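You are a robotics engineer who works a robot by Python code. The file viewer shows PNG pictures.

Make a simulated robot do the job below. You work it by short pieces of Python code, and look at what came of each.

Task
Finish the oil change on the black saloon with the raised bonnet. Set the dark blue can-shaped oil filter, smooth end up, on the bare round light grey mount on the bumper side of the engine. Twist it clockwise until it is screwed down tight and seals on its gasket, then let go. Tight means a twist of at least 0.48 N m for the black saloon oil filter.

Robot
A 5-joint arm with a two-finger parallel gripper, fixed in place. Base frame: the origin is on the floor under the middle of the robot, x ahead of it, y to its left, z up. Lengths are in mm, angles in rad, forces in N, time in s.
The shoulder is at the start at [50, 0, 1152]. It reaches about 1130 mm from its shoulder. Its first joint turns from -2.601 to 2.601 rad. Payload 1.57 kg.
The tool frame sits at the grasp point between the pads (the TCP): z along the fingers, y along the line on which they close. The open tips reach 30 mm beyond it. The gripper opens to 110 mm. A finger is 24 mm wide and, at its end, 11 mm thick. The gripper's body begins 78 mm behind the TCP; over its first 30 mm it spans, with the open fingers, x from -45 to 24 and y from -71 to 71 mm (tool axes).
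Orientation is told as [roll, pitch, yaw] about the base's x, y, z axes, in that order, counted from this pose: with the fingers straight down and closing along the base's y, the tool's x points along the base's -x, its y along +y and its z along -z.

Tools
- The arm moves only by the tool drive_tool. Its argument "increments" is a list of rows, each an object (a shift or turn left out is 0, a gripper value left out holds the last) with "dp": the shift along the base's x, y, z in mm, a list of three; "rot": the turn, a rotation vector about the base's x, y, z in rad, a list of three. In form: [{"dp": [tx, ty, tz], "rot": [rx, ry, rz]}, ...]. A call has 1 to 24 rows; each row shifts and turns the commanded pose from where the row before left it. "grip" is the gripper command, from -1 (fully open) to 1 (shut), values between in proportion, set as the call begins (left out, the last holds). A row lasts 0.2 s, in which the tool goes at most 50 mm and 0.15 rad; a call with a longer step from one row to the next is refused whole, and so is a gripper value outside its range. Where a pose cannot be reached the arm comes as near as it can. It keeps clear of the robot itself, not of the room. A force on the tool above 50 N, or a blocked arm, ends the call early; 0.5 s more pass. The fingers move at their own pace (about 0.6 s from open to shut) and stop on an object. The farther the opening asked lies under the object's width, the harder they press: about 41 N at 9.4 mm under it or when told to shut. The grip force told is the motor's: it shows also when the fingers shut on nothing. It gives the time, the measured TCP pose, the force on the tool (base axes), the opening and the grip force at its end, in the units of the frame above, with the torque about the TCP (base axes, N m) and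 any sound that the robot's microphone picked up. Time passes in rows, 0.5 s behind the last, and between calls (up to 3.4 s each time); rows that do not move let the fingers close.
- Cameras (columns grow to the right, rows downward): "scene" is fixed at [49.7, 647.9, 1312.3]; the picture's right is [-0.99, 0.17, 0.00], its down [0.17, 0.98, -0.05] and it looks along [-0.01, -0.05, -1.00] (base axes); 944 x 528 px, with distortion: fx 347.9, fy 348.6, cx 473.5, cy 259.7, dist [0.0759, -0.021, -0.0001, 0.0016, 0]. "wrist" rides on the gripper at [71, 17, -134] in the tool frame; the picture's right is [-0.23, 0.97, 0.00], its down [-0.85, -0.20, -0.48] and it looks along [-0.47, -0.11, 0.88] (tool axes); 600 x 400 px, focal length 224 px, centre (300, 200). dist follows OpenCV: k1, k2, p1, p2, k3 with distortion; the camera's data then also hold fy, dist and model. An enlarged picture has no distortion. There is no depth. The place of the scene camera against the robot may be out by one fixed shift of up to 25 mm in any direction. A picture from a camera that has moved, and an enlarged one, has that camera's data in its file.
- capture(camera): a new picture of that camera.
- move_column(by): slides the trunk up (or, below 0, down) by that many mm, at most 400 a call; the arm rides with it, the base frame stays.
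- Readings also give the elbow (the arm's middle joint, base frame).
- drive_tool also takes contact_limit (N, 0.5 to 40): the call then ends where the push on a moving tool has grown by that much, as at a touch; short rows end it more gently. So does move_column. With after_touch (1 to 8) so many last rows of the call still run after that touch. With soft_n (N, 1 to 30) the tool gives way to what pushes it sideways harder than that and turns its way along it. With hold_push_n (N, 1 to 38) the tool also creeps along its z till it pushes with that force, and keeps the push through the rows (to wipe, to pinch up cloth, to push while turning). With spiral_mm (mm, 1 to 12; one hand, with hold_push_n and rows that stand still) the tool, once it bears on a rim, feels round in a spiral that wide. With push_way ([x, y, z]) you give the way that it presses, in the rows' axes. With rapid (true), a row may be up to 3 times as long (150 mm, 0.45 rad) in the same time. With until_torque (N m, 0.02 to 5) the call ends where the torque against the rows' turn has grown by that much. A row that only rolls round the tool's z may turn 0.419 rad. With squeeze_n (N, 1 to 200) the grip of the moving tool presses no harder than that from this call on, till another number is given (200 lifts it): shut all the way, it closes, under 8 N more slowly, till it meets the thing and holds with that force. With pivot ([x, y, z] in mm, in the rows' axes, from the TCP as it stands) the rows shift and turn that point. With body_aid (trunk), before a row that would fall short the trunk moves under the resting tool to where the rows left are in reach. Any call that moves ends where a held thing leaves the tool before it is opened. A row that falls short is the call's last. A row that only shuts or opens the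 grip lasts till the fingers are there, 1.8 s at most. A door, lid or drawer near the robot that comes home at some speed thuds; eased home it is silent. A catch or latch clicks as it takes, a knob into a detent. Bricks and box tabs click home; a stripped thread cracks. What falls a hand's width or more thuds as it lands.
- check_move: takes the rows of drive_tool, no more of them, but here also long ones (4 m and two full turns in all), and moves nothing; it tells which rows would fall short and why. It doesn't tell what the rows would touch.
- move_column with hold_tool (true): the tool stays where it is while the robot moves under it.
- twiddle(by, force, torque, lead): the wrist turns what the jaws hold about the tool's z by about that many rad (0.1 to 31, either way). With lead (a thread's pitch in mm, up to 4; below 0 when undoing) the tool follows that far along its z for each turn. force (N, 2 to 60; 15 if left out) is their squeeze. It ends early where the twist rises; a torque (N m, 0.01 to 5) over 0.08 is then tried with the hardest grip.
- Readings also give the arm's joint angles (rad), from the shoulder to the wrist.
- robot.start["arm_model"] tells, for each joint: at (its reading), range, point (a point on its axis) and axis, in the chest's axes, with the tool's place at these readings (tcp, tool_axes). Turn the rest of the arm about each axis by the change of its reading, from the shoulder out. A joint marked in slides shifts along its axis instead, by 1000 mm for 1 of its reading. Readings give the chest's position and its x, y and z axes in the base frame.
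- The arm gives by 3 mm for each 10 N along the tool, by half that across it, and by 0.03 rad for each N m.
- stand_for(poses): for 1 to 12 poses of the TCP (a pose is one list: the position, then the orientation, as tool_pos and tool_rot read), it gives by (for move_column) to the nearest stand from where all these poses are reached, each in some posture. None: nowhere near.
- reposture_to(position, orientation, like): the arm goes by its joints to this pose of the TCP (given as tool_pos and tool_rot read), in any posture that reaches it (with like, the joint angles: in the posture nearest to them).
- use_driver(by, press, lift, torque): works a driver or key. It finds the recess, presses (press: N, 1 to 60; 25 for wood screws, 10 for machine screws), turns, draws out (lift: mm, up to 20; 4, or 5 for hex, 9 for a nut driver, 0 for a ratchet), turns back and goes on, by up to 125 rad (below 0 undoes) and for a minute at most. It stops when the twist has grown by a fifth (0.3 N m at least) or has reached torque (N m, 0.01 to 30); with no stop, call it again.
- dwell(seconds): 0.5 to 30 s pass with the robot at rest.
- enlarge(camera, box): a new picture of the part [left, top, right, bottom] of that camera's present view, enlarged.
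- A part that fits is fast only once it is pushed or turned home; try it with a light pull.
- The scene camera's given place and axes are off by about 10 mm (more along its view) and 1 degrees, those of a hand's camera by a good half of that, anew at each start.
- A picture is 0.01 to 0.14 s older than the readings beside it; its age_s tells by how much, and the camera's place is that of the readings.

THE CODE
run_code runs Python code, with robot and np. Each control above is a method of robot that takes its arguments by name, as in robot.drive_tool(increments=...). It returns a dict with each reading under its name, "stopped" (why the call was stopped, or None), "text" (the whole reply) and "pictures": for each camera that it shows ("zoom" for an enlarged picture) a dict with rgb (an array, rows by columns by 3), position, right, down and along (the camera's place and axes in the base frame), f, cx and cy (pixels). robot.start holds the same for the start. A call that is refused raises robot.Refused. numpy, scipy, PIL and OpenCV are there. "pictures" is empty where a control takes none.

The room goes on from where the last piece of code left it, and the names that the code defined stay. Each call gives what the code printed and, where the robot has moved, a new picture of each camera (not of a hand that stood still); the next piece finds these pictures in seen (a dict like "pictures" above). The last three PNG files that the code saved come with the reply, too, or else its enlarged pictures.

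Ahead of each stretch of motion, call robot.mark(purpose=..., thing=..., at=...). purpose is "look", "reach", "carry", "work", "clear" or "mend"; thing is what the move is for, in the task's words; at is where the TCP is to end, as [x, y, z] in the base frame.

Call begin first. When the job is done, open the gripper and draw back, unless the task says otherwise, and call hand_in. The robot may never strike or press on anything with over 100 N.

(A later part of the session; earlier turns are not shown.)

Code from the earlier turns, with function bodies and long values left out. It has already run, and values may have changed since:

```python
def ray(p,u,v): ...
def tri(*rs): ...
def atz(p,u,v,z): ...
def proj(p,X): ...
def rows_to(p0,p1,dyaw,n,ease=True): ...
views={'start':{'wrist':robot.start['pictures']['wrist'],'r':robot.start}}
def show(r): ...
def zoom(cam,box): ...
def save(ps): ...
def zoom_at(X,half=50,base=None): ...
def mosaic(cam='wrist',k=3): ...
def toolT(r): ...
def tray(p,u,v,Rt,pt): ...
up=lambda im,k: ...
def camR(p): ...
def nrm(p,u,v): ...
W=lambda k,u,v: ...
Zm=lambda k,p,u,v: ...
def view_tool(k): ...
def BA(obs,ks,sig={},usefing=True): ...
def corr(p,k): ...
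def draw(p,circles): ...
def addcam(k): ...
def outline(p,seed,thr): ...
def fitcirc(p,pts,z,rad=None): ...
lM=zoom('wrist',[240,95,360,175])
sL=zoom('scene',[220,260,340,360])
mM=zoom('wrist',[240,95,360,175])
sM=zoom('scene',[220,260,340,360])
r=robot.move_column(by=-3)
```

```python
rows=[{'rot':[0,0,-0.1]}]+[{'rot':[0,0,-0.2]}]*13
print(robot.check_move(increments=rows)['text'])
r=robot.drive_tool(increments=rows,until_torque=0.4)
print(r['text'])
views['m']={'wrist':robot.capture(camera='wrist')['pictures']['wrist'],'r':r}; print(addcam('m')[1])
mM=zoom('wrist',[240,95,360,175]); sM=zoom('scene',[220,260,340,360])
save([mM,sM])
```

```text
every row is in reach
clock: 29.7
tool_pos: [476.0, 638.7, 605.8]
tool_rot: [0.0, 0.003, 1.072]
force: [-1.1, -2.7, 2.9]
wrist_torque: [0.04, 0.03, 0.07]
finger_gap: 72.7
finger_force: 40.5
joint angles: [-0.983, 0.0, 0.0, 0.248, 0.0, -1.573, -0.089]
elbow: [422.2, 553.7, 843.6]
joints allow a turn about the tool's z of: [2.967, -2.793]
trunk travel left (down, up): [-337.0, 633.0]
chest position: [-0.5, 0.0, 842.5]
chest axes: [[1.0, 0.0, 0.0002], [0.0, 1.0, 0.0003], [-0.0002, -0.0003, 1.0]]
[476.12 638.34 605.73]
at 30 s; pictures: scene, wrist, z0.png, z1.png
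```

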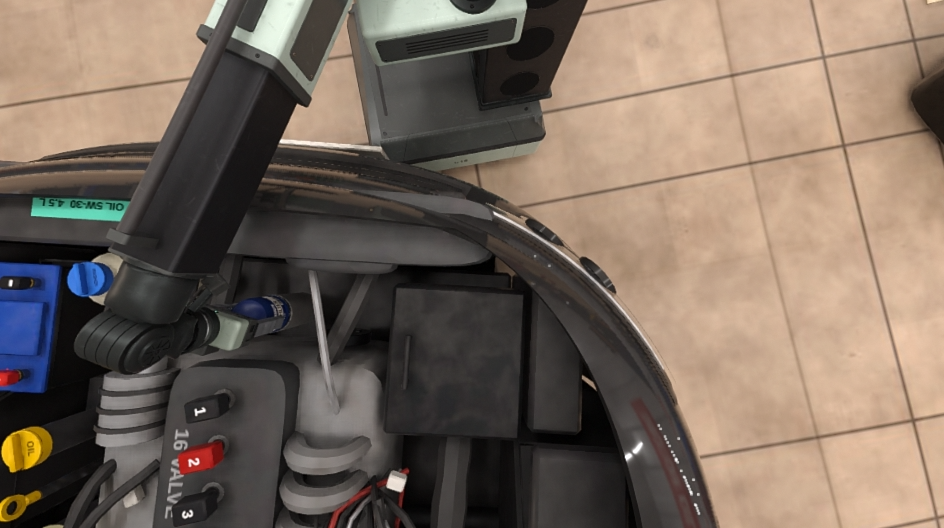

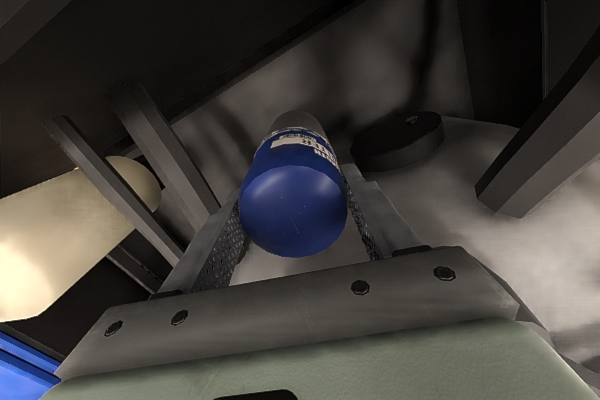

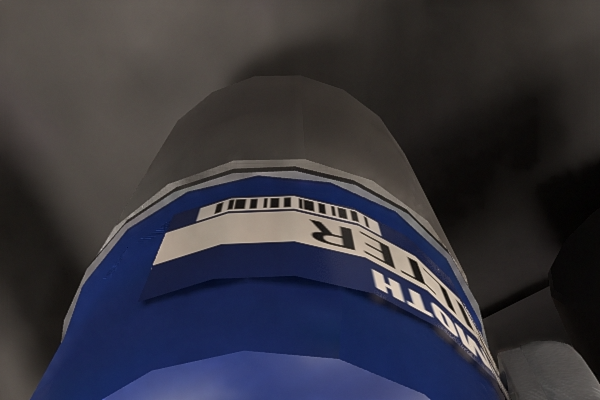

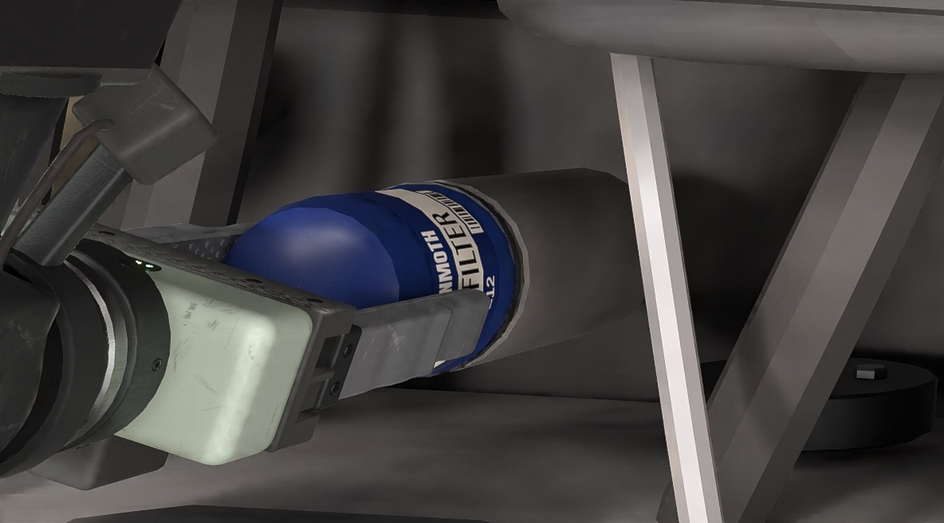

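```python
rows=[{'dp':[0,0,-0.05],'rot':[0,0,-0.12]}]*24
print(robot.check_move(increments=rows)['text'])
r=robot.drive_tool(increments=rows,until_torque=0.35)
print(r['text'])
views['n']={'wrist':robot.capture(camera='wrist')['pictures']['wrist'],'r':r}; print(addcam('n')[1])
nM=zoom('wrist',[240,95,360,175]); sN=zoom('scene',[220,260,340,360])
save([nM,sN])
```

```text
every row is in reach
clock: 34.0
tool_pos: [475.2, 639.4, 603.0]
tool_rot: [0.0, 0.001, -1.267]
force: [-2.5, -2.9, -21.0]
wrist_torque: [0.07, -0.13, 0.09]
finger_gap: 72.7
finger_force: 41.0
joint angles: [-0.983, 0.0, 0.0, 0.246, 0.002, -1.567, 2.25]
elbow: [421.7, 554.5, 844.9]
out of reach, approached as far as the arm can: row 20 (row 20: the arm can't take that pose from this posture; short by 3.0 mm and 0.052 rad)
joints allow a turn about the tool's z of: [0.698, -5.236]
trunk travel left (down, up): [-337.0, 633.0]
chest position: [0.9, 1.9, 843.8]
chest axes: [[1.0, 0.0, -0.0009], [0.0, 1.0, -0.0012], [0.0009, 0.0012, 1.0]]
[474.64 639.25 603.37]
at 34 s; pictures: scene, wrist, z0.png, z1.png
```

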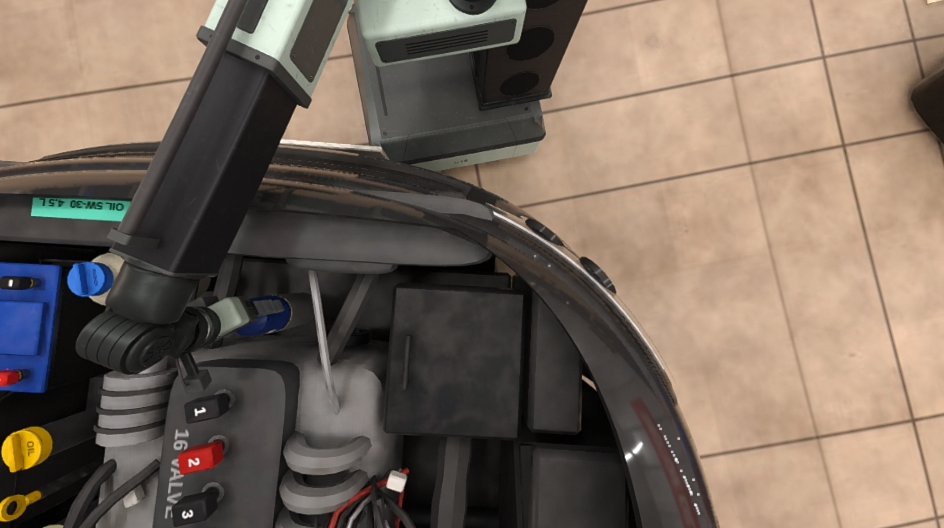

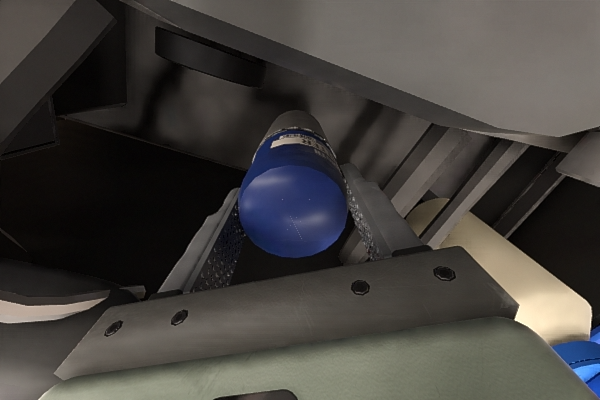

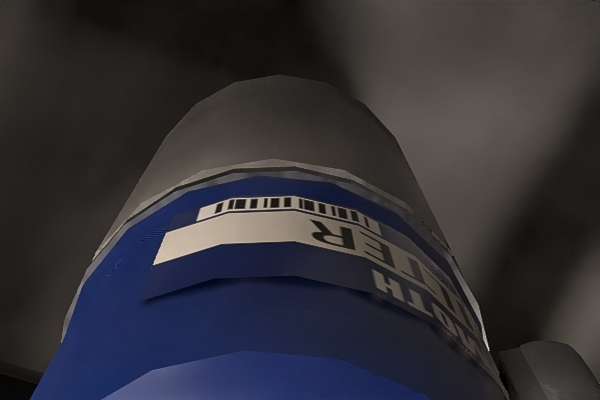

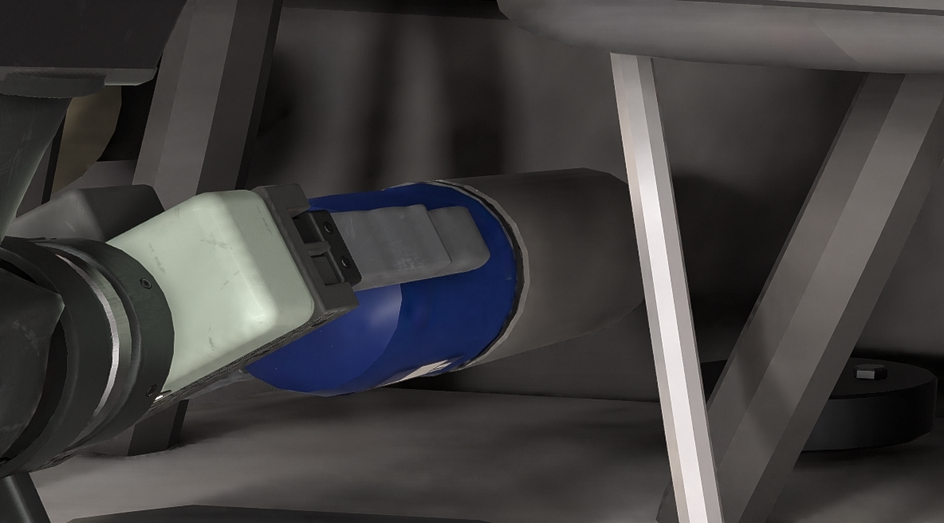

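```python
robot.mark(purpose='work',thing='dark blue oil filter',at=[475.6,638.7,602])
r=robot.move_column(by=-2.5); show(r)
rows=[{'rot':[0,0,-0.11]}]*6
print(robot.check_move(increments=rows)['text'])
r=robot.drive_tool(increments=rows,until_torque=0.35)
print(r['text'])
```

```text
{'stopped': None, 'clock': 34.6, 'tool_pos': [475.2, 639.4, 603.0], 'tool_rot': [-0.001, 0.001, -1.269], 'force': [0.2, 1.9, 10.3], 'wrist_torque': [-0.03, -0.01, 0.07], 'finger_gap': 72.7, 'finger_force': 40.8, 'joint angles': [-0.983, 0.0, 0.0, 0.248, 0.002, -1.571, 2.251], 'chest position': [0.4, -0.6, 842.3]}
every row is in reach
clock: 36.1
tool_pos: [475.5, 639.4, 602.5]
tool_rot: [0.0, 0.002, -1.927]
force: [2.1, 1.9, 12.7]
wrist_torque: [0.16, 0.03, 0.06]
finger_gap: 72.7
finger_force: 40.8
joint angles: [-0.983, 0.0, 0.0, 0.248, 0.0, -1.571, 2.909]
elbow: [423.7, 553.4, 839.8]
joints allow a turn about the tool's z of: [0.0, -5.934]
trunk travel left (down, up): [-335.0, 635.0]
chest position: [0.3, -0.7, 841.8]
chest axes: [[1.0, 0.0, 0.0006], [0.0, 1.0, 0.0006], [-0.0006, -0.0006, 1.0]]
at 36 s; pictures: scene, wrist
```

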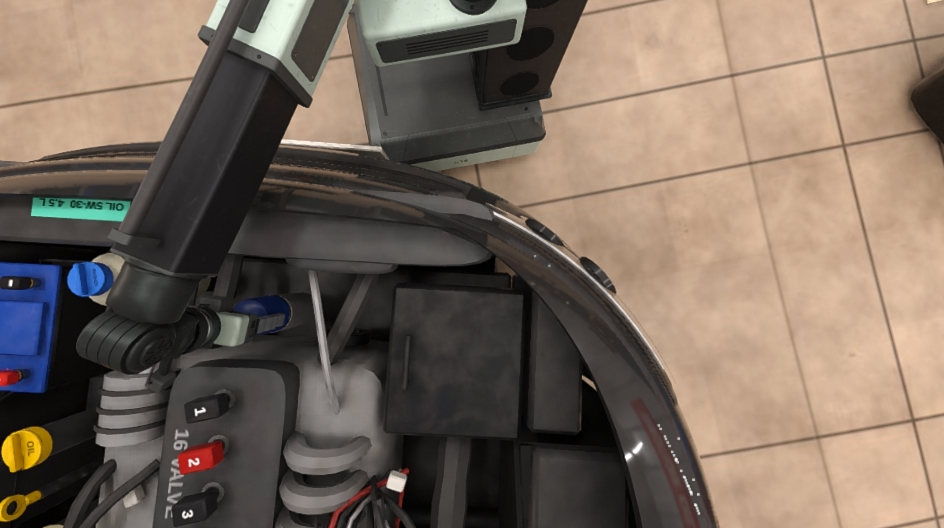

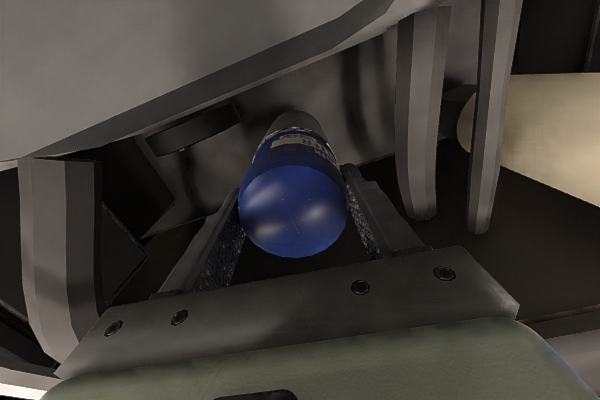

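```python
robot.mark(purpose='work',thing='dark blue oil filter',at=[475.6,638.7,601])
rows=[{'dp':[0,0,0]}]*3+[{'rot':[0,0,0.2]}]+[{'rot':[0,0,0.38]}]*9+[{'rot':[0,0,0.2]}]
ck=robot.check_move(increments=rows)['text']; print(ck)
r=robot.drive_tool(increments=rows[:1],grip=-0.68); show(r)
assert r['finger_gap']>86
r=robot.drive_tool(increments=rows[3:]); print(r['text'])
views['o']={'wrist':robot.capture(camera='wrist')['pictures']['wrist'],'r':r}; print(addcam('o')[1])
oF=zoom('wrist',[171,114,429,286]); sO=zoom('scene',[220,260,340,360])
save([oF,sO])
```

```text
every row is in reach
{'stopped': None, 'clock': 37.6, 'tool_pos': [476.5, 639.6, 602.8], 'tool_rot': [0.0, 0.002, -1.927], 'force': [0.3, -1.4, 0.4], 'wrist_torque': [0.0, 0.03, 0.02], 'finger_gap': 92.9, 'finger_force': 0.1, 'joint angles': [-0.983, 0.0, 0.0, 0.248, 0.0, -1.569, 2.909], 'chest position': [0.7, -0.1, 842.4]}
clock: 40.4
tool_pos: [474.6, 639.7, 602.5]
tool_rot: [0.005, -0.003, 1.892]
force: [0.3, 0.4, -0.4]
wrist_torque: [0.01, 0.0, -0.01]
finger_gap: 92.9
finger_force: 0.0
joint angles: [-0.983, 0.0, 0.0, 0.248, 0.003, -1.571, -0.911]
elbow: [418.0, 556.5, 842.8]
joints allow a turn about the tool's z of: [3.84, -2.094]
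trunk travel left (down, up): [-336.0, 634.0]
chest position: [0.7, -0.1, 842.3]
chest axes: [[1.0, 0.0, 0.0], [0.0, 1.0, -0.0001], [0.0, 0.0001, 1.0]]
[474.88 639.48 603.3 ]
at 40 s; pictures: scene, wrist, z0.png, z1.png
```

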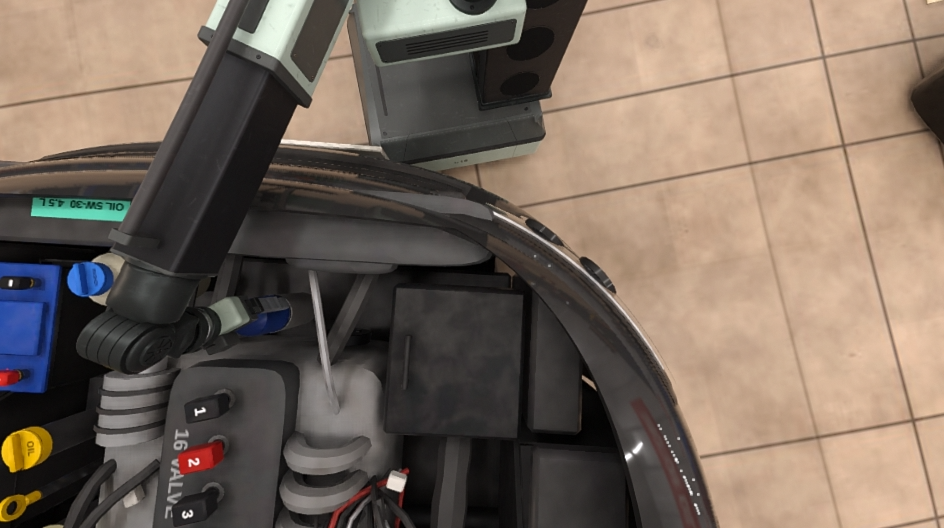

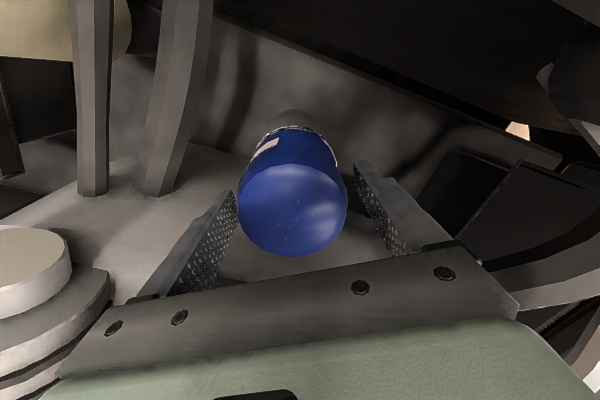

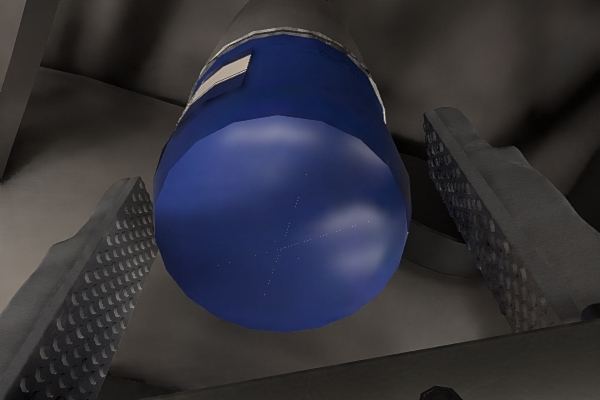

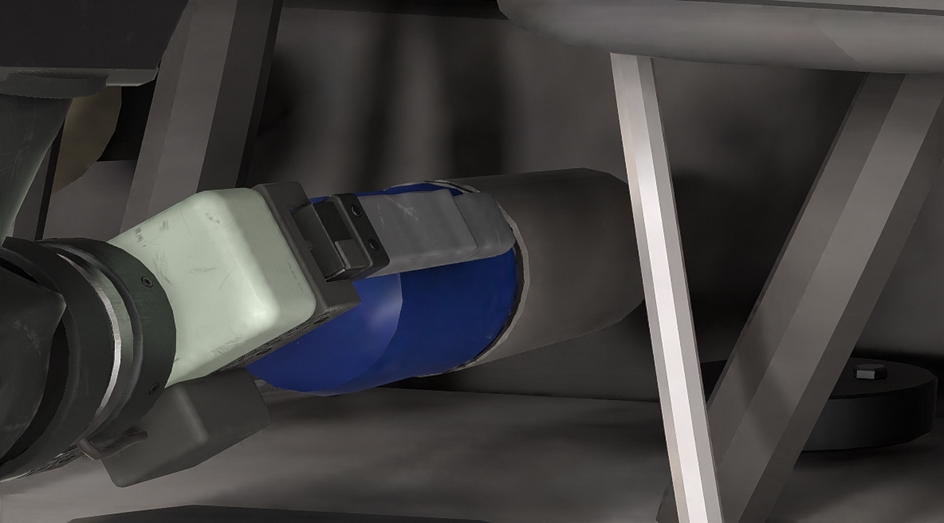

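```python
r=robot.drive_tool(increments=[{'dp':[0,0,0]}],grip=1); show(r)
rows=[{'rot':[0,0,-0.1]}]*20
r=robot.drive_tool(increments=rows,until_torque=0.4)
print(r['text'])
pF=zoom('wrist',[171,114,429,286]); sP=zoom('scene',[220,260,340,360])
save([pF,sP])
```

```text
{'stopped': None, 'clock': 42.2, 'tool_pos': [475.5, 638.3, 602.0], 'tool_rot': [0.003, -0.003, 1.892], 'force': [1.4, 3.2, 1.1], 'wrist_torque': [0.06, -0.03, -0.02], 'finger_gap': 74.0, 'finger_force': 40.8, 'joint angles': [-0.983, 0.0, 0.0, 0.248, 0.003, -1.569, -0.909], 'chest position': [0.7, -0.1, 842.3]}
clock: 46.6
tool_pos: [475.5, 637.9, 600.8]
tool_rot: [0.001, -0.007, -0.11]
force: [1.5, -2.4, -12.3]
wrist_torque: [0.04, -0.02, 0.11]
finger_gap: 74.0
finger_force: 40.9
joint angles: [-0.983, 0.0, 0.0, 0.246, -0.003, -1.567, 1.093]
elbow: [420.3, 552.7, 842.9]
joints allow a turn about the tool's z of: [1.92, -4.014]
trunk travel left (down, up): [-336.0, 634.0]
chest position: [0.8, 1.2, 841.3]
chest axes: [[1.0, 0.0, -0.0009], [0.0, 1.0, -0.001], [0.0009, 0.001, 1.0]]
at 47 s; pictures: scene, wrist, z0.png, z1.png
```

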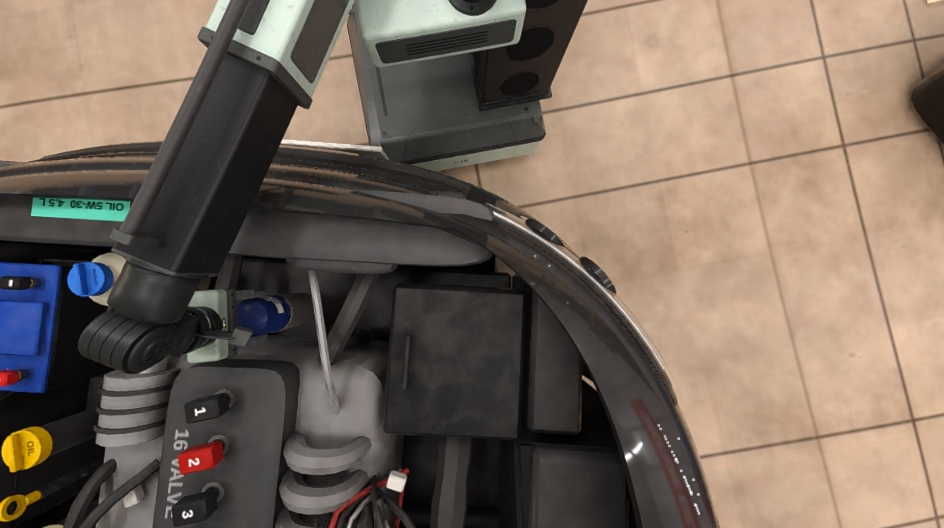

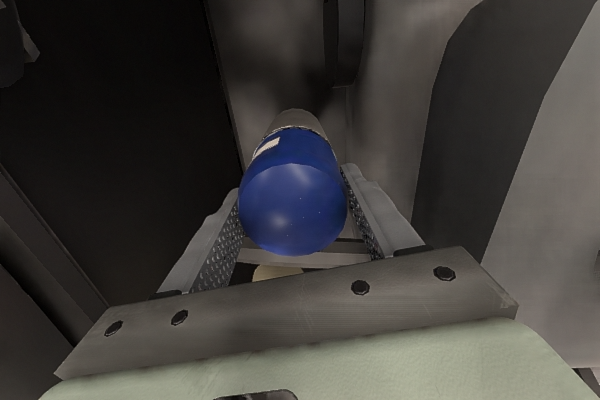

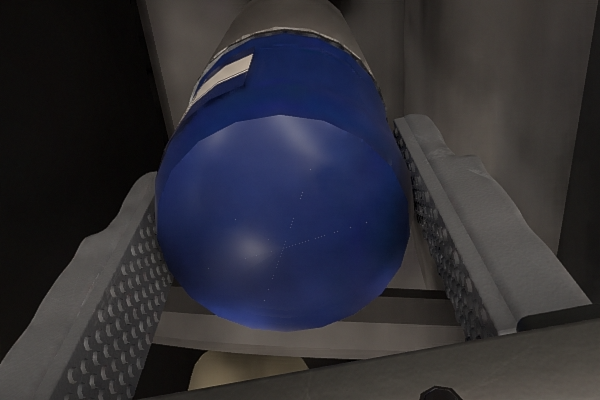

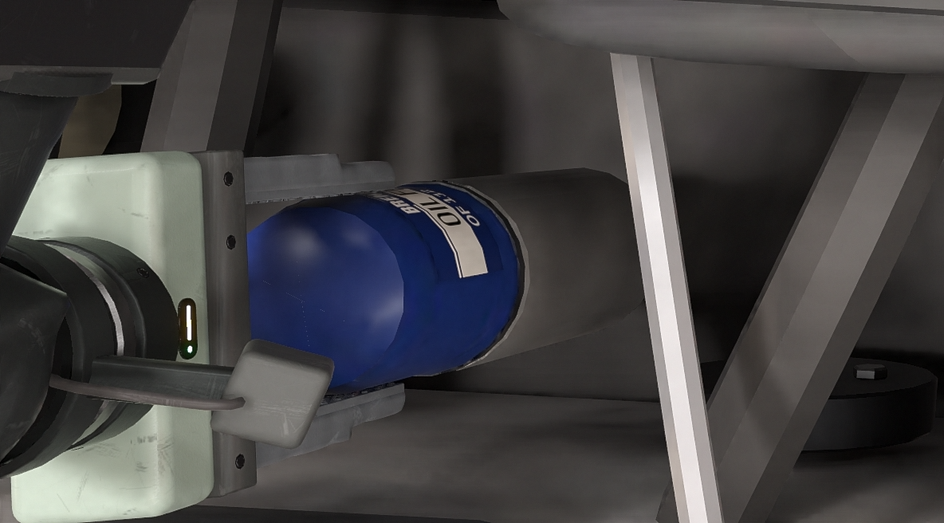

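```python
r=robot.move_column(by=-1.5); show(r)
rows=[{'rot':[0,0,-0.1]}]*18
r=robot.drive_tool(increments=rows,until_torque=0.35)
print(r['text'])
qF=zoom('wrist',[171,114,429,286]); sQ=zoom('scene',[220,260,340,360])
save([qF,sQ])
```

```text
{'stopped': None, 'clock': 47.1, 'tool_pos': [475.5, 637.9, 600.7], 'tool_rot': [0.001, -0.007, -0.11], 'force': [3.6, -0.9, -0.1], 'wrist_torque': [-0.06, 0.07, 0.06], 'finger_gap': 74.0, 'finger_force': 41.4, 'joint angles': [-0.983, 0.0, 0.0, 0.246, -0.003, -1.567, 1.093], 'chest position': [0.6, 0.2, 840.2]}
clock: 51.0
tool_pos: [474.8, 638.6, 599.3]
tool_rot: [0.001, -0.007, -1.718]
force: [0.1, 2.3, -11.6]
wrist_torque: [0.0, 0.1, -0.48]
finger_gap: 74.0
finger_force: 40.6
joint angles: [-0.984, 0.0, 0.0, 0.248, -0.003, -1.576, 2.702]
elbow: [418.6, 554.8, 841.4]
joints allow a turn about the tool's z of: [0.175, -5.585]
trunk travel left (down, up): [-335.0, 635.0]
chest position: [0.5, 0.6, 839.5]
chest axes: [[1.0, 0.0, -0.0008], [0.0, 1.0, -0.0012], [0.0008, 0.0012, 1.0]]
stopped in row 18: the torque grew by the amount asked; the commanded pose is now the measured one
at 51 s; pictures: scene, wrist, z0.png, z1.png
```

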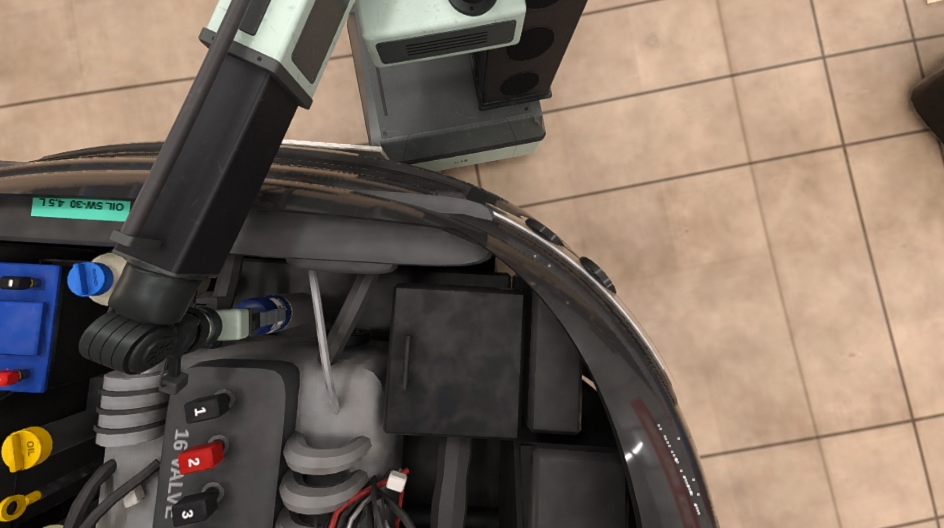

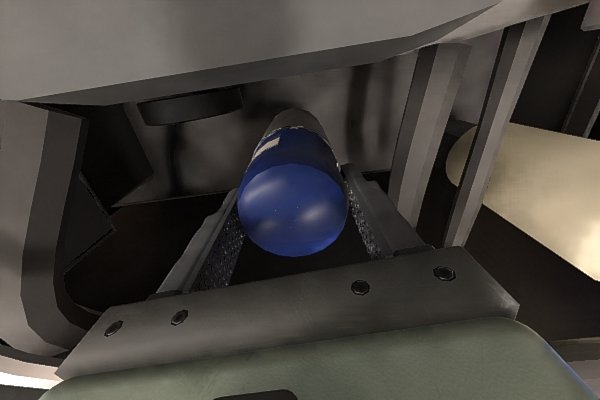

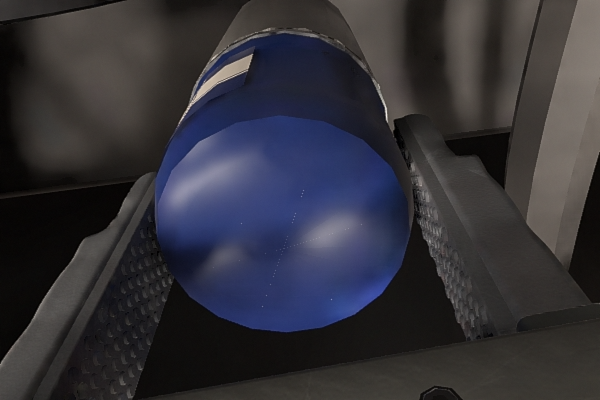

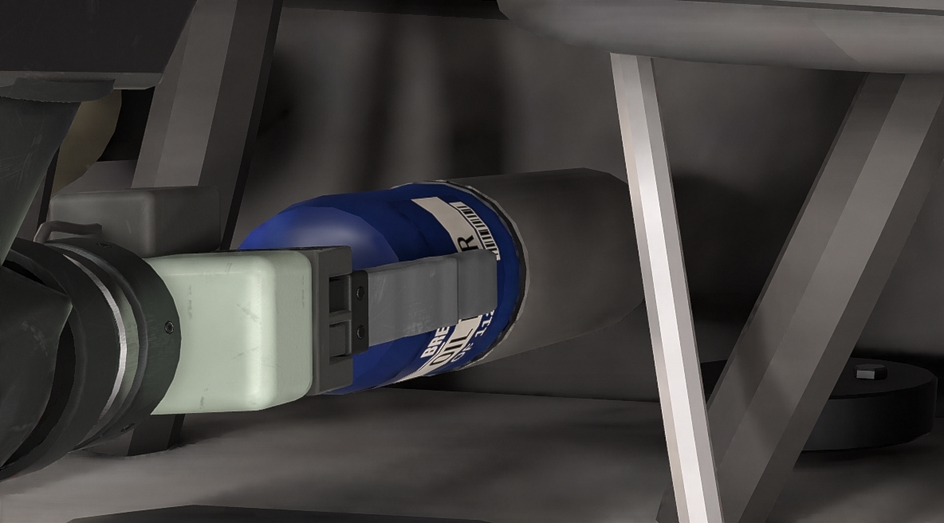

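```python
robot.mark(purpose='work',thing='dark blue oil filter',at=[475,638.6,599.3])
for step in (0.035,0.02,0.02,0.02):
    r=robot.drive_tool(increments=[{'rot':[0,0,-step]}])
    print(r['tool_rot'],r['joint angles'][6],r['wrist_torque'],r['force'],r['stopped'],[l for l in r['text'].split('\n') if 'sound' in l or 'heard' in l])
    if r['wrist_torque'][2]>0.62 or r['stopped']: break
print(r['text'])
rF=zoom('wrist',[171,114,429,286]); sR=zoom('scene',[220,260,340,360])
save([rF,sR])
```

```text
[0.001, -0.009, -1.72] 2.704 [0.05, 0.04, 0.41] [3.3, -2.0, -12.1] None []
[-0.001, -0.01, -1.739] 2.723 [0.03, -0.09, 0.57] [-0.7, -1.6, -13.6] None []
[0.0, -0.008, -1.759] 2.744 [0.04, -0.07, 0.62] [1.4, -1.6, -12.9] None []
[0.001, -0.011, -1.776] 2.759 [-0.01, -0.03, 0.65] [1.2, -3.0, -12.7] None []
clock: 52.9
tool_pos: [474.7, 638.7, 599.2]
tool_rot: [0.001, -0.011, -1.776]
force: [1.2, -3.0, -12.7]
wrist_torque: [-0.01, -0.03, 0.65]
finger_gap: 74.0
finger_force: 40.4
joint angles: [-0.984, 0.0, 0.0, 0.248, -0.005, -1.578, 2.759]
elbow: [418.7, 553.2, 839.9]
joints allow a turn about the tool's z of: [0.175, -5.76]
trunk travel left (down, up): [-335.0, 635.0]
chest position: [0.6, 0.5, 839.5]
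chest axes: [[1.0, 0.0, -0.001], [0.0, 1.0, -0.0011], [0.001, 0.0011, 1.0]]
at 53 s; pictures: scene, wrist, z0.png, z1.png
```

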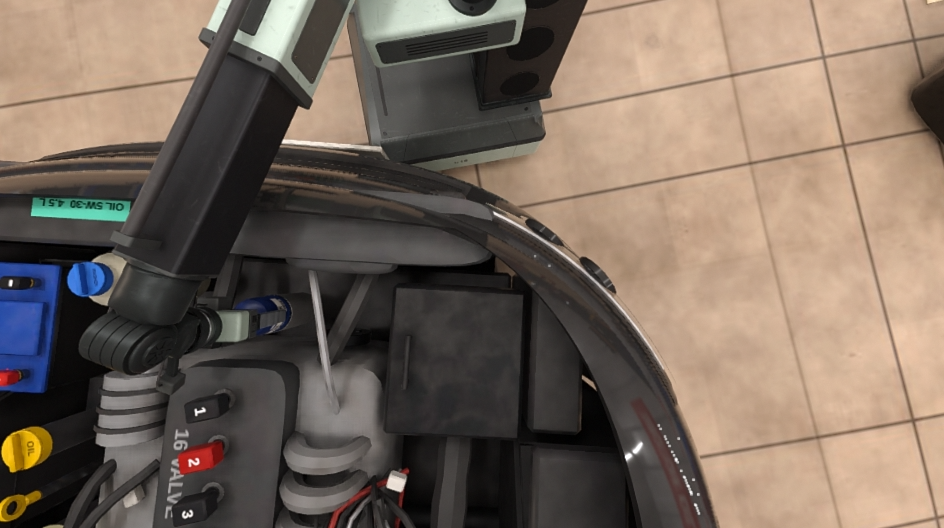

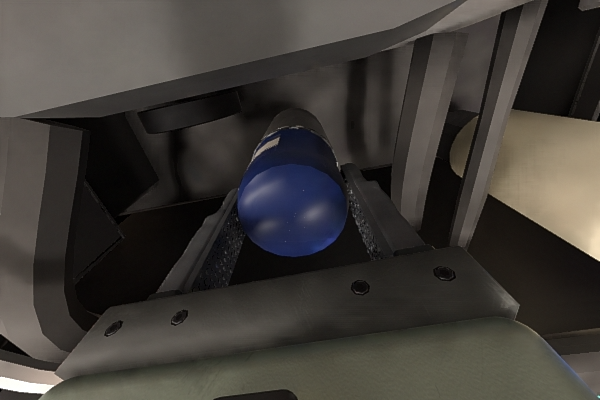

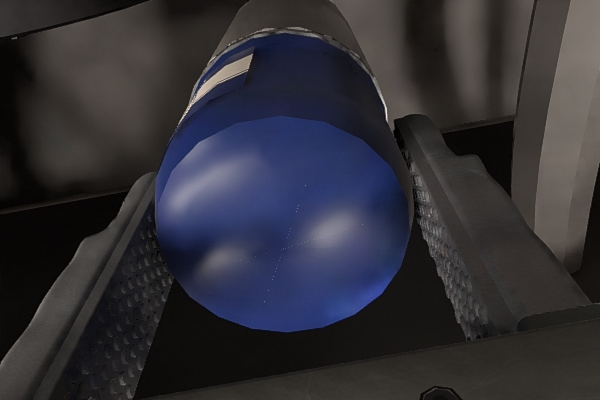

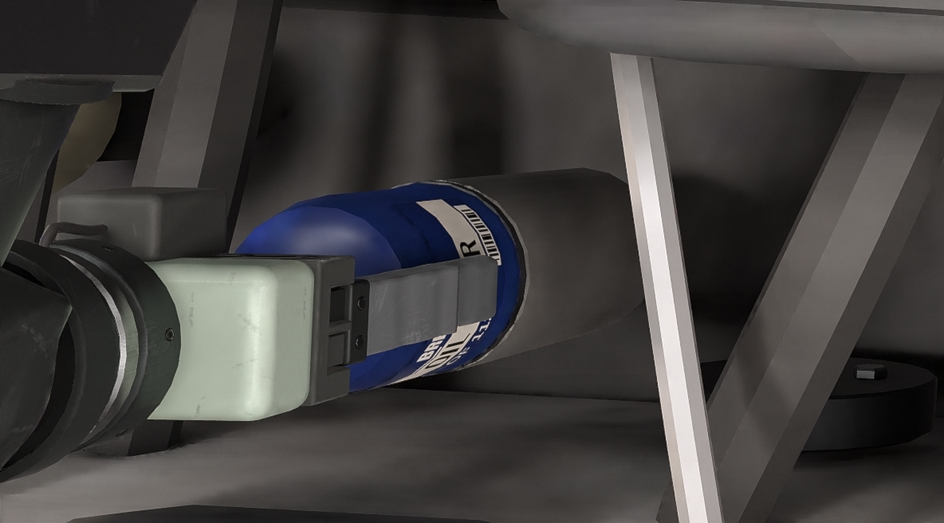

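```python
r=robot.drive_tool(increments=[{'rot':[0,0,-0.035]}]); print(r['text'])
assert r['wrist_torque'][2]>0.62 and not r['stopped']
sT=zoom('scene',[220,260,340,360])
robot.mark(purpose='clear',thing='dark blue oil filter',at=[475,638.6,850])
r=robot.drive_tool(increments=[{'dp':[0,0,0]}],grip=-1); show(r)
assert r['finger_gap']>100
r=robot.move_column(by=250); print(r['text'])
uF=zoom('wrist',[225,90,375,190]); sU=zoom('scene',[220,260,340,360])
save([sT,uF,sU])
```

```text
clock: 53.3
tool_pos: [474.7, 638.8, 599.2]
tool_rot: [0.0, -0.011, -1.809]
force: [-0.6, -2.4, -14.3]
wrist_torque: [0.01, -0.07, 0.74]
finger_gap: 74.0
finger_force: 40.7
joint angles: [-0.984, 0.0, 0.0, 0.248, -0.005, -1.58, 2.793]
elbow: [418.7, 553.2, 839.9]
joints allow a turn about the tool's z of: [0.175, -5.76]
trunk travel left (down, up): [-335.0, 635.0]
chest position: [0.5, 0.5, 839.5]
chest axes: [[1.0, 0.0, -0.0009], [0.0, 1.0, -0.0011], [0.0009, 0.0011, 1.0]]
{'stopped': None, 'clock': 54.5, 'tool_pos': [476.5, 637.7, 601.9], 'tool_rot': [0.0, -0.012, -1.81], 'force': [0.4, -0.3, -0.3], 'wrist_torque': [-0.02, 0.01, 0.0], 'finger_gap': 109.7, 'finger_force': 0.1, 'joint angles': [-0.983, 0.0, 0.0, 0.248, -0.005, -1.581, 2.794], 'chest position': [-0.2, -0.2, 840.2]}
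clock: 57.7
tool_pos: [476.0, 637.0, 852.2]
tool_rot: [0.0, -0.011, -1.809]
force: [0.0, -0.6, 0.2]
wrist_torque: [0.01, -0.01, 0.0]
finger_gap: 109.7
finger_force: 0.0
joint angles: [-0.983, 0.0, 0.0, 0.25, -0.003, -1.581, 2.794]
elbow: [422.0, 557.4, 1085.7]
trunk travel left (down, up): [-585.0, 385.0]
chest position: [0.5, 0.8, 1090.4]
chest axes: [[1.0, 0.0, 0.0], [0.0, 1.0, -0.0001], [0.0, 0.0001, 1.0]]
at 58 s; pictures: scene, wrist, z0.png, z1.png, z2.png
```

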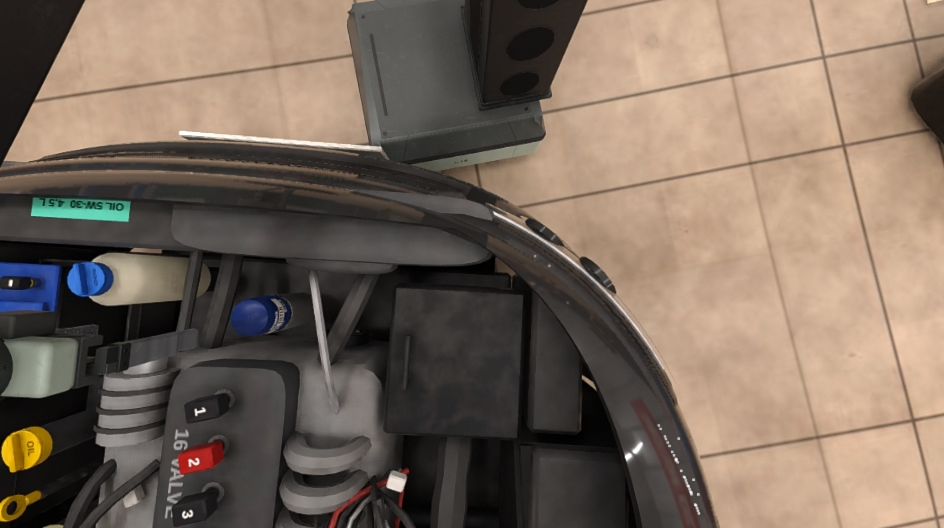

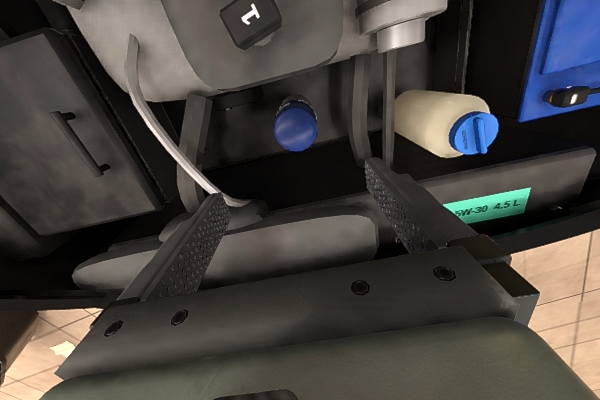

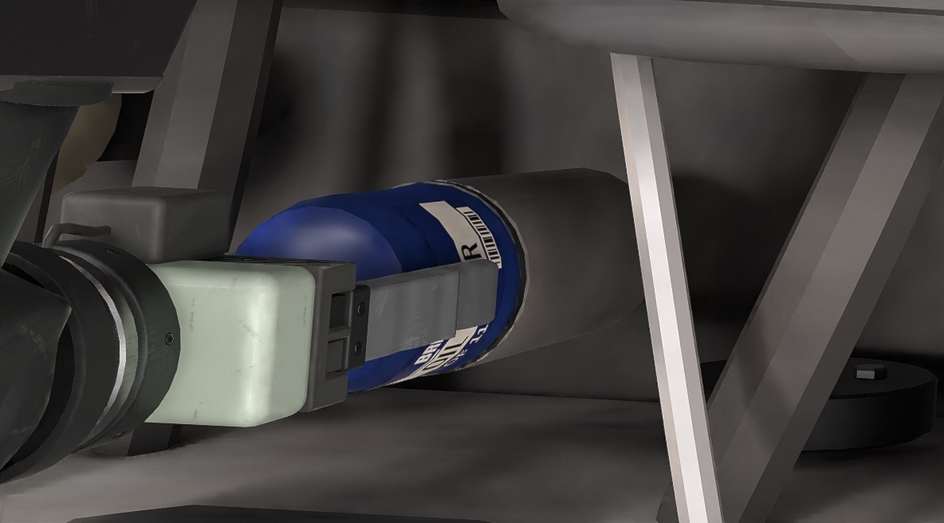

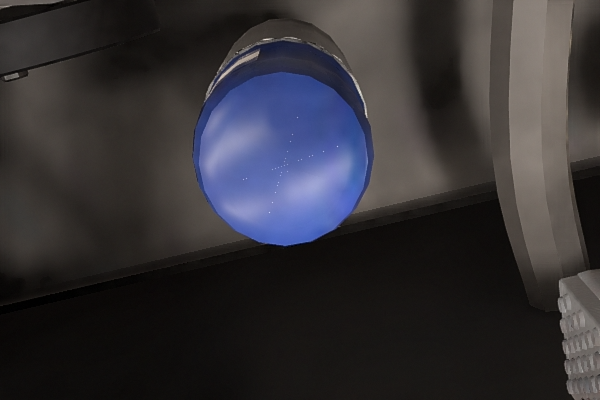

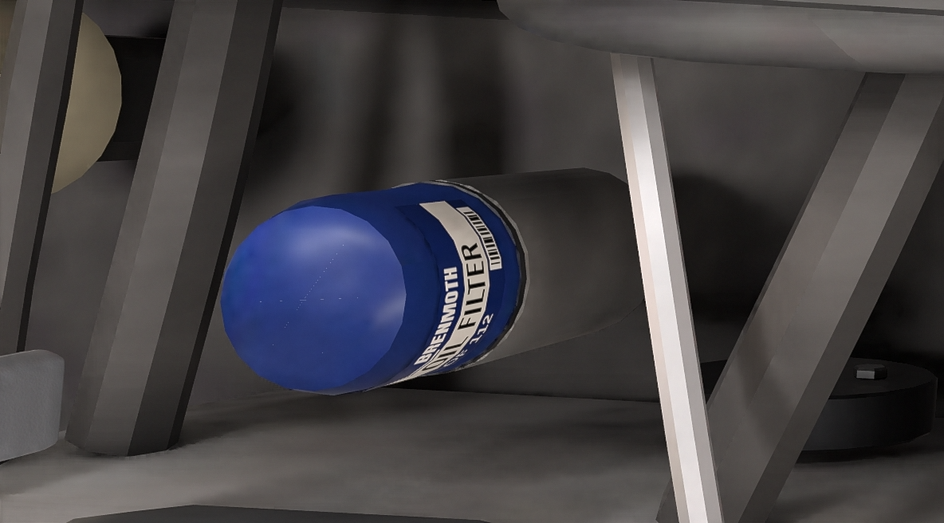

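Request:
hand_in()

```text
Handed in.
```

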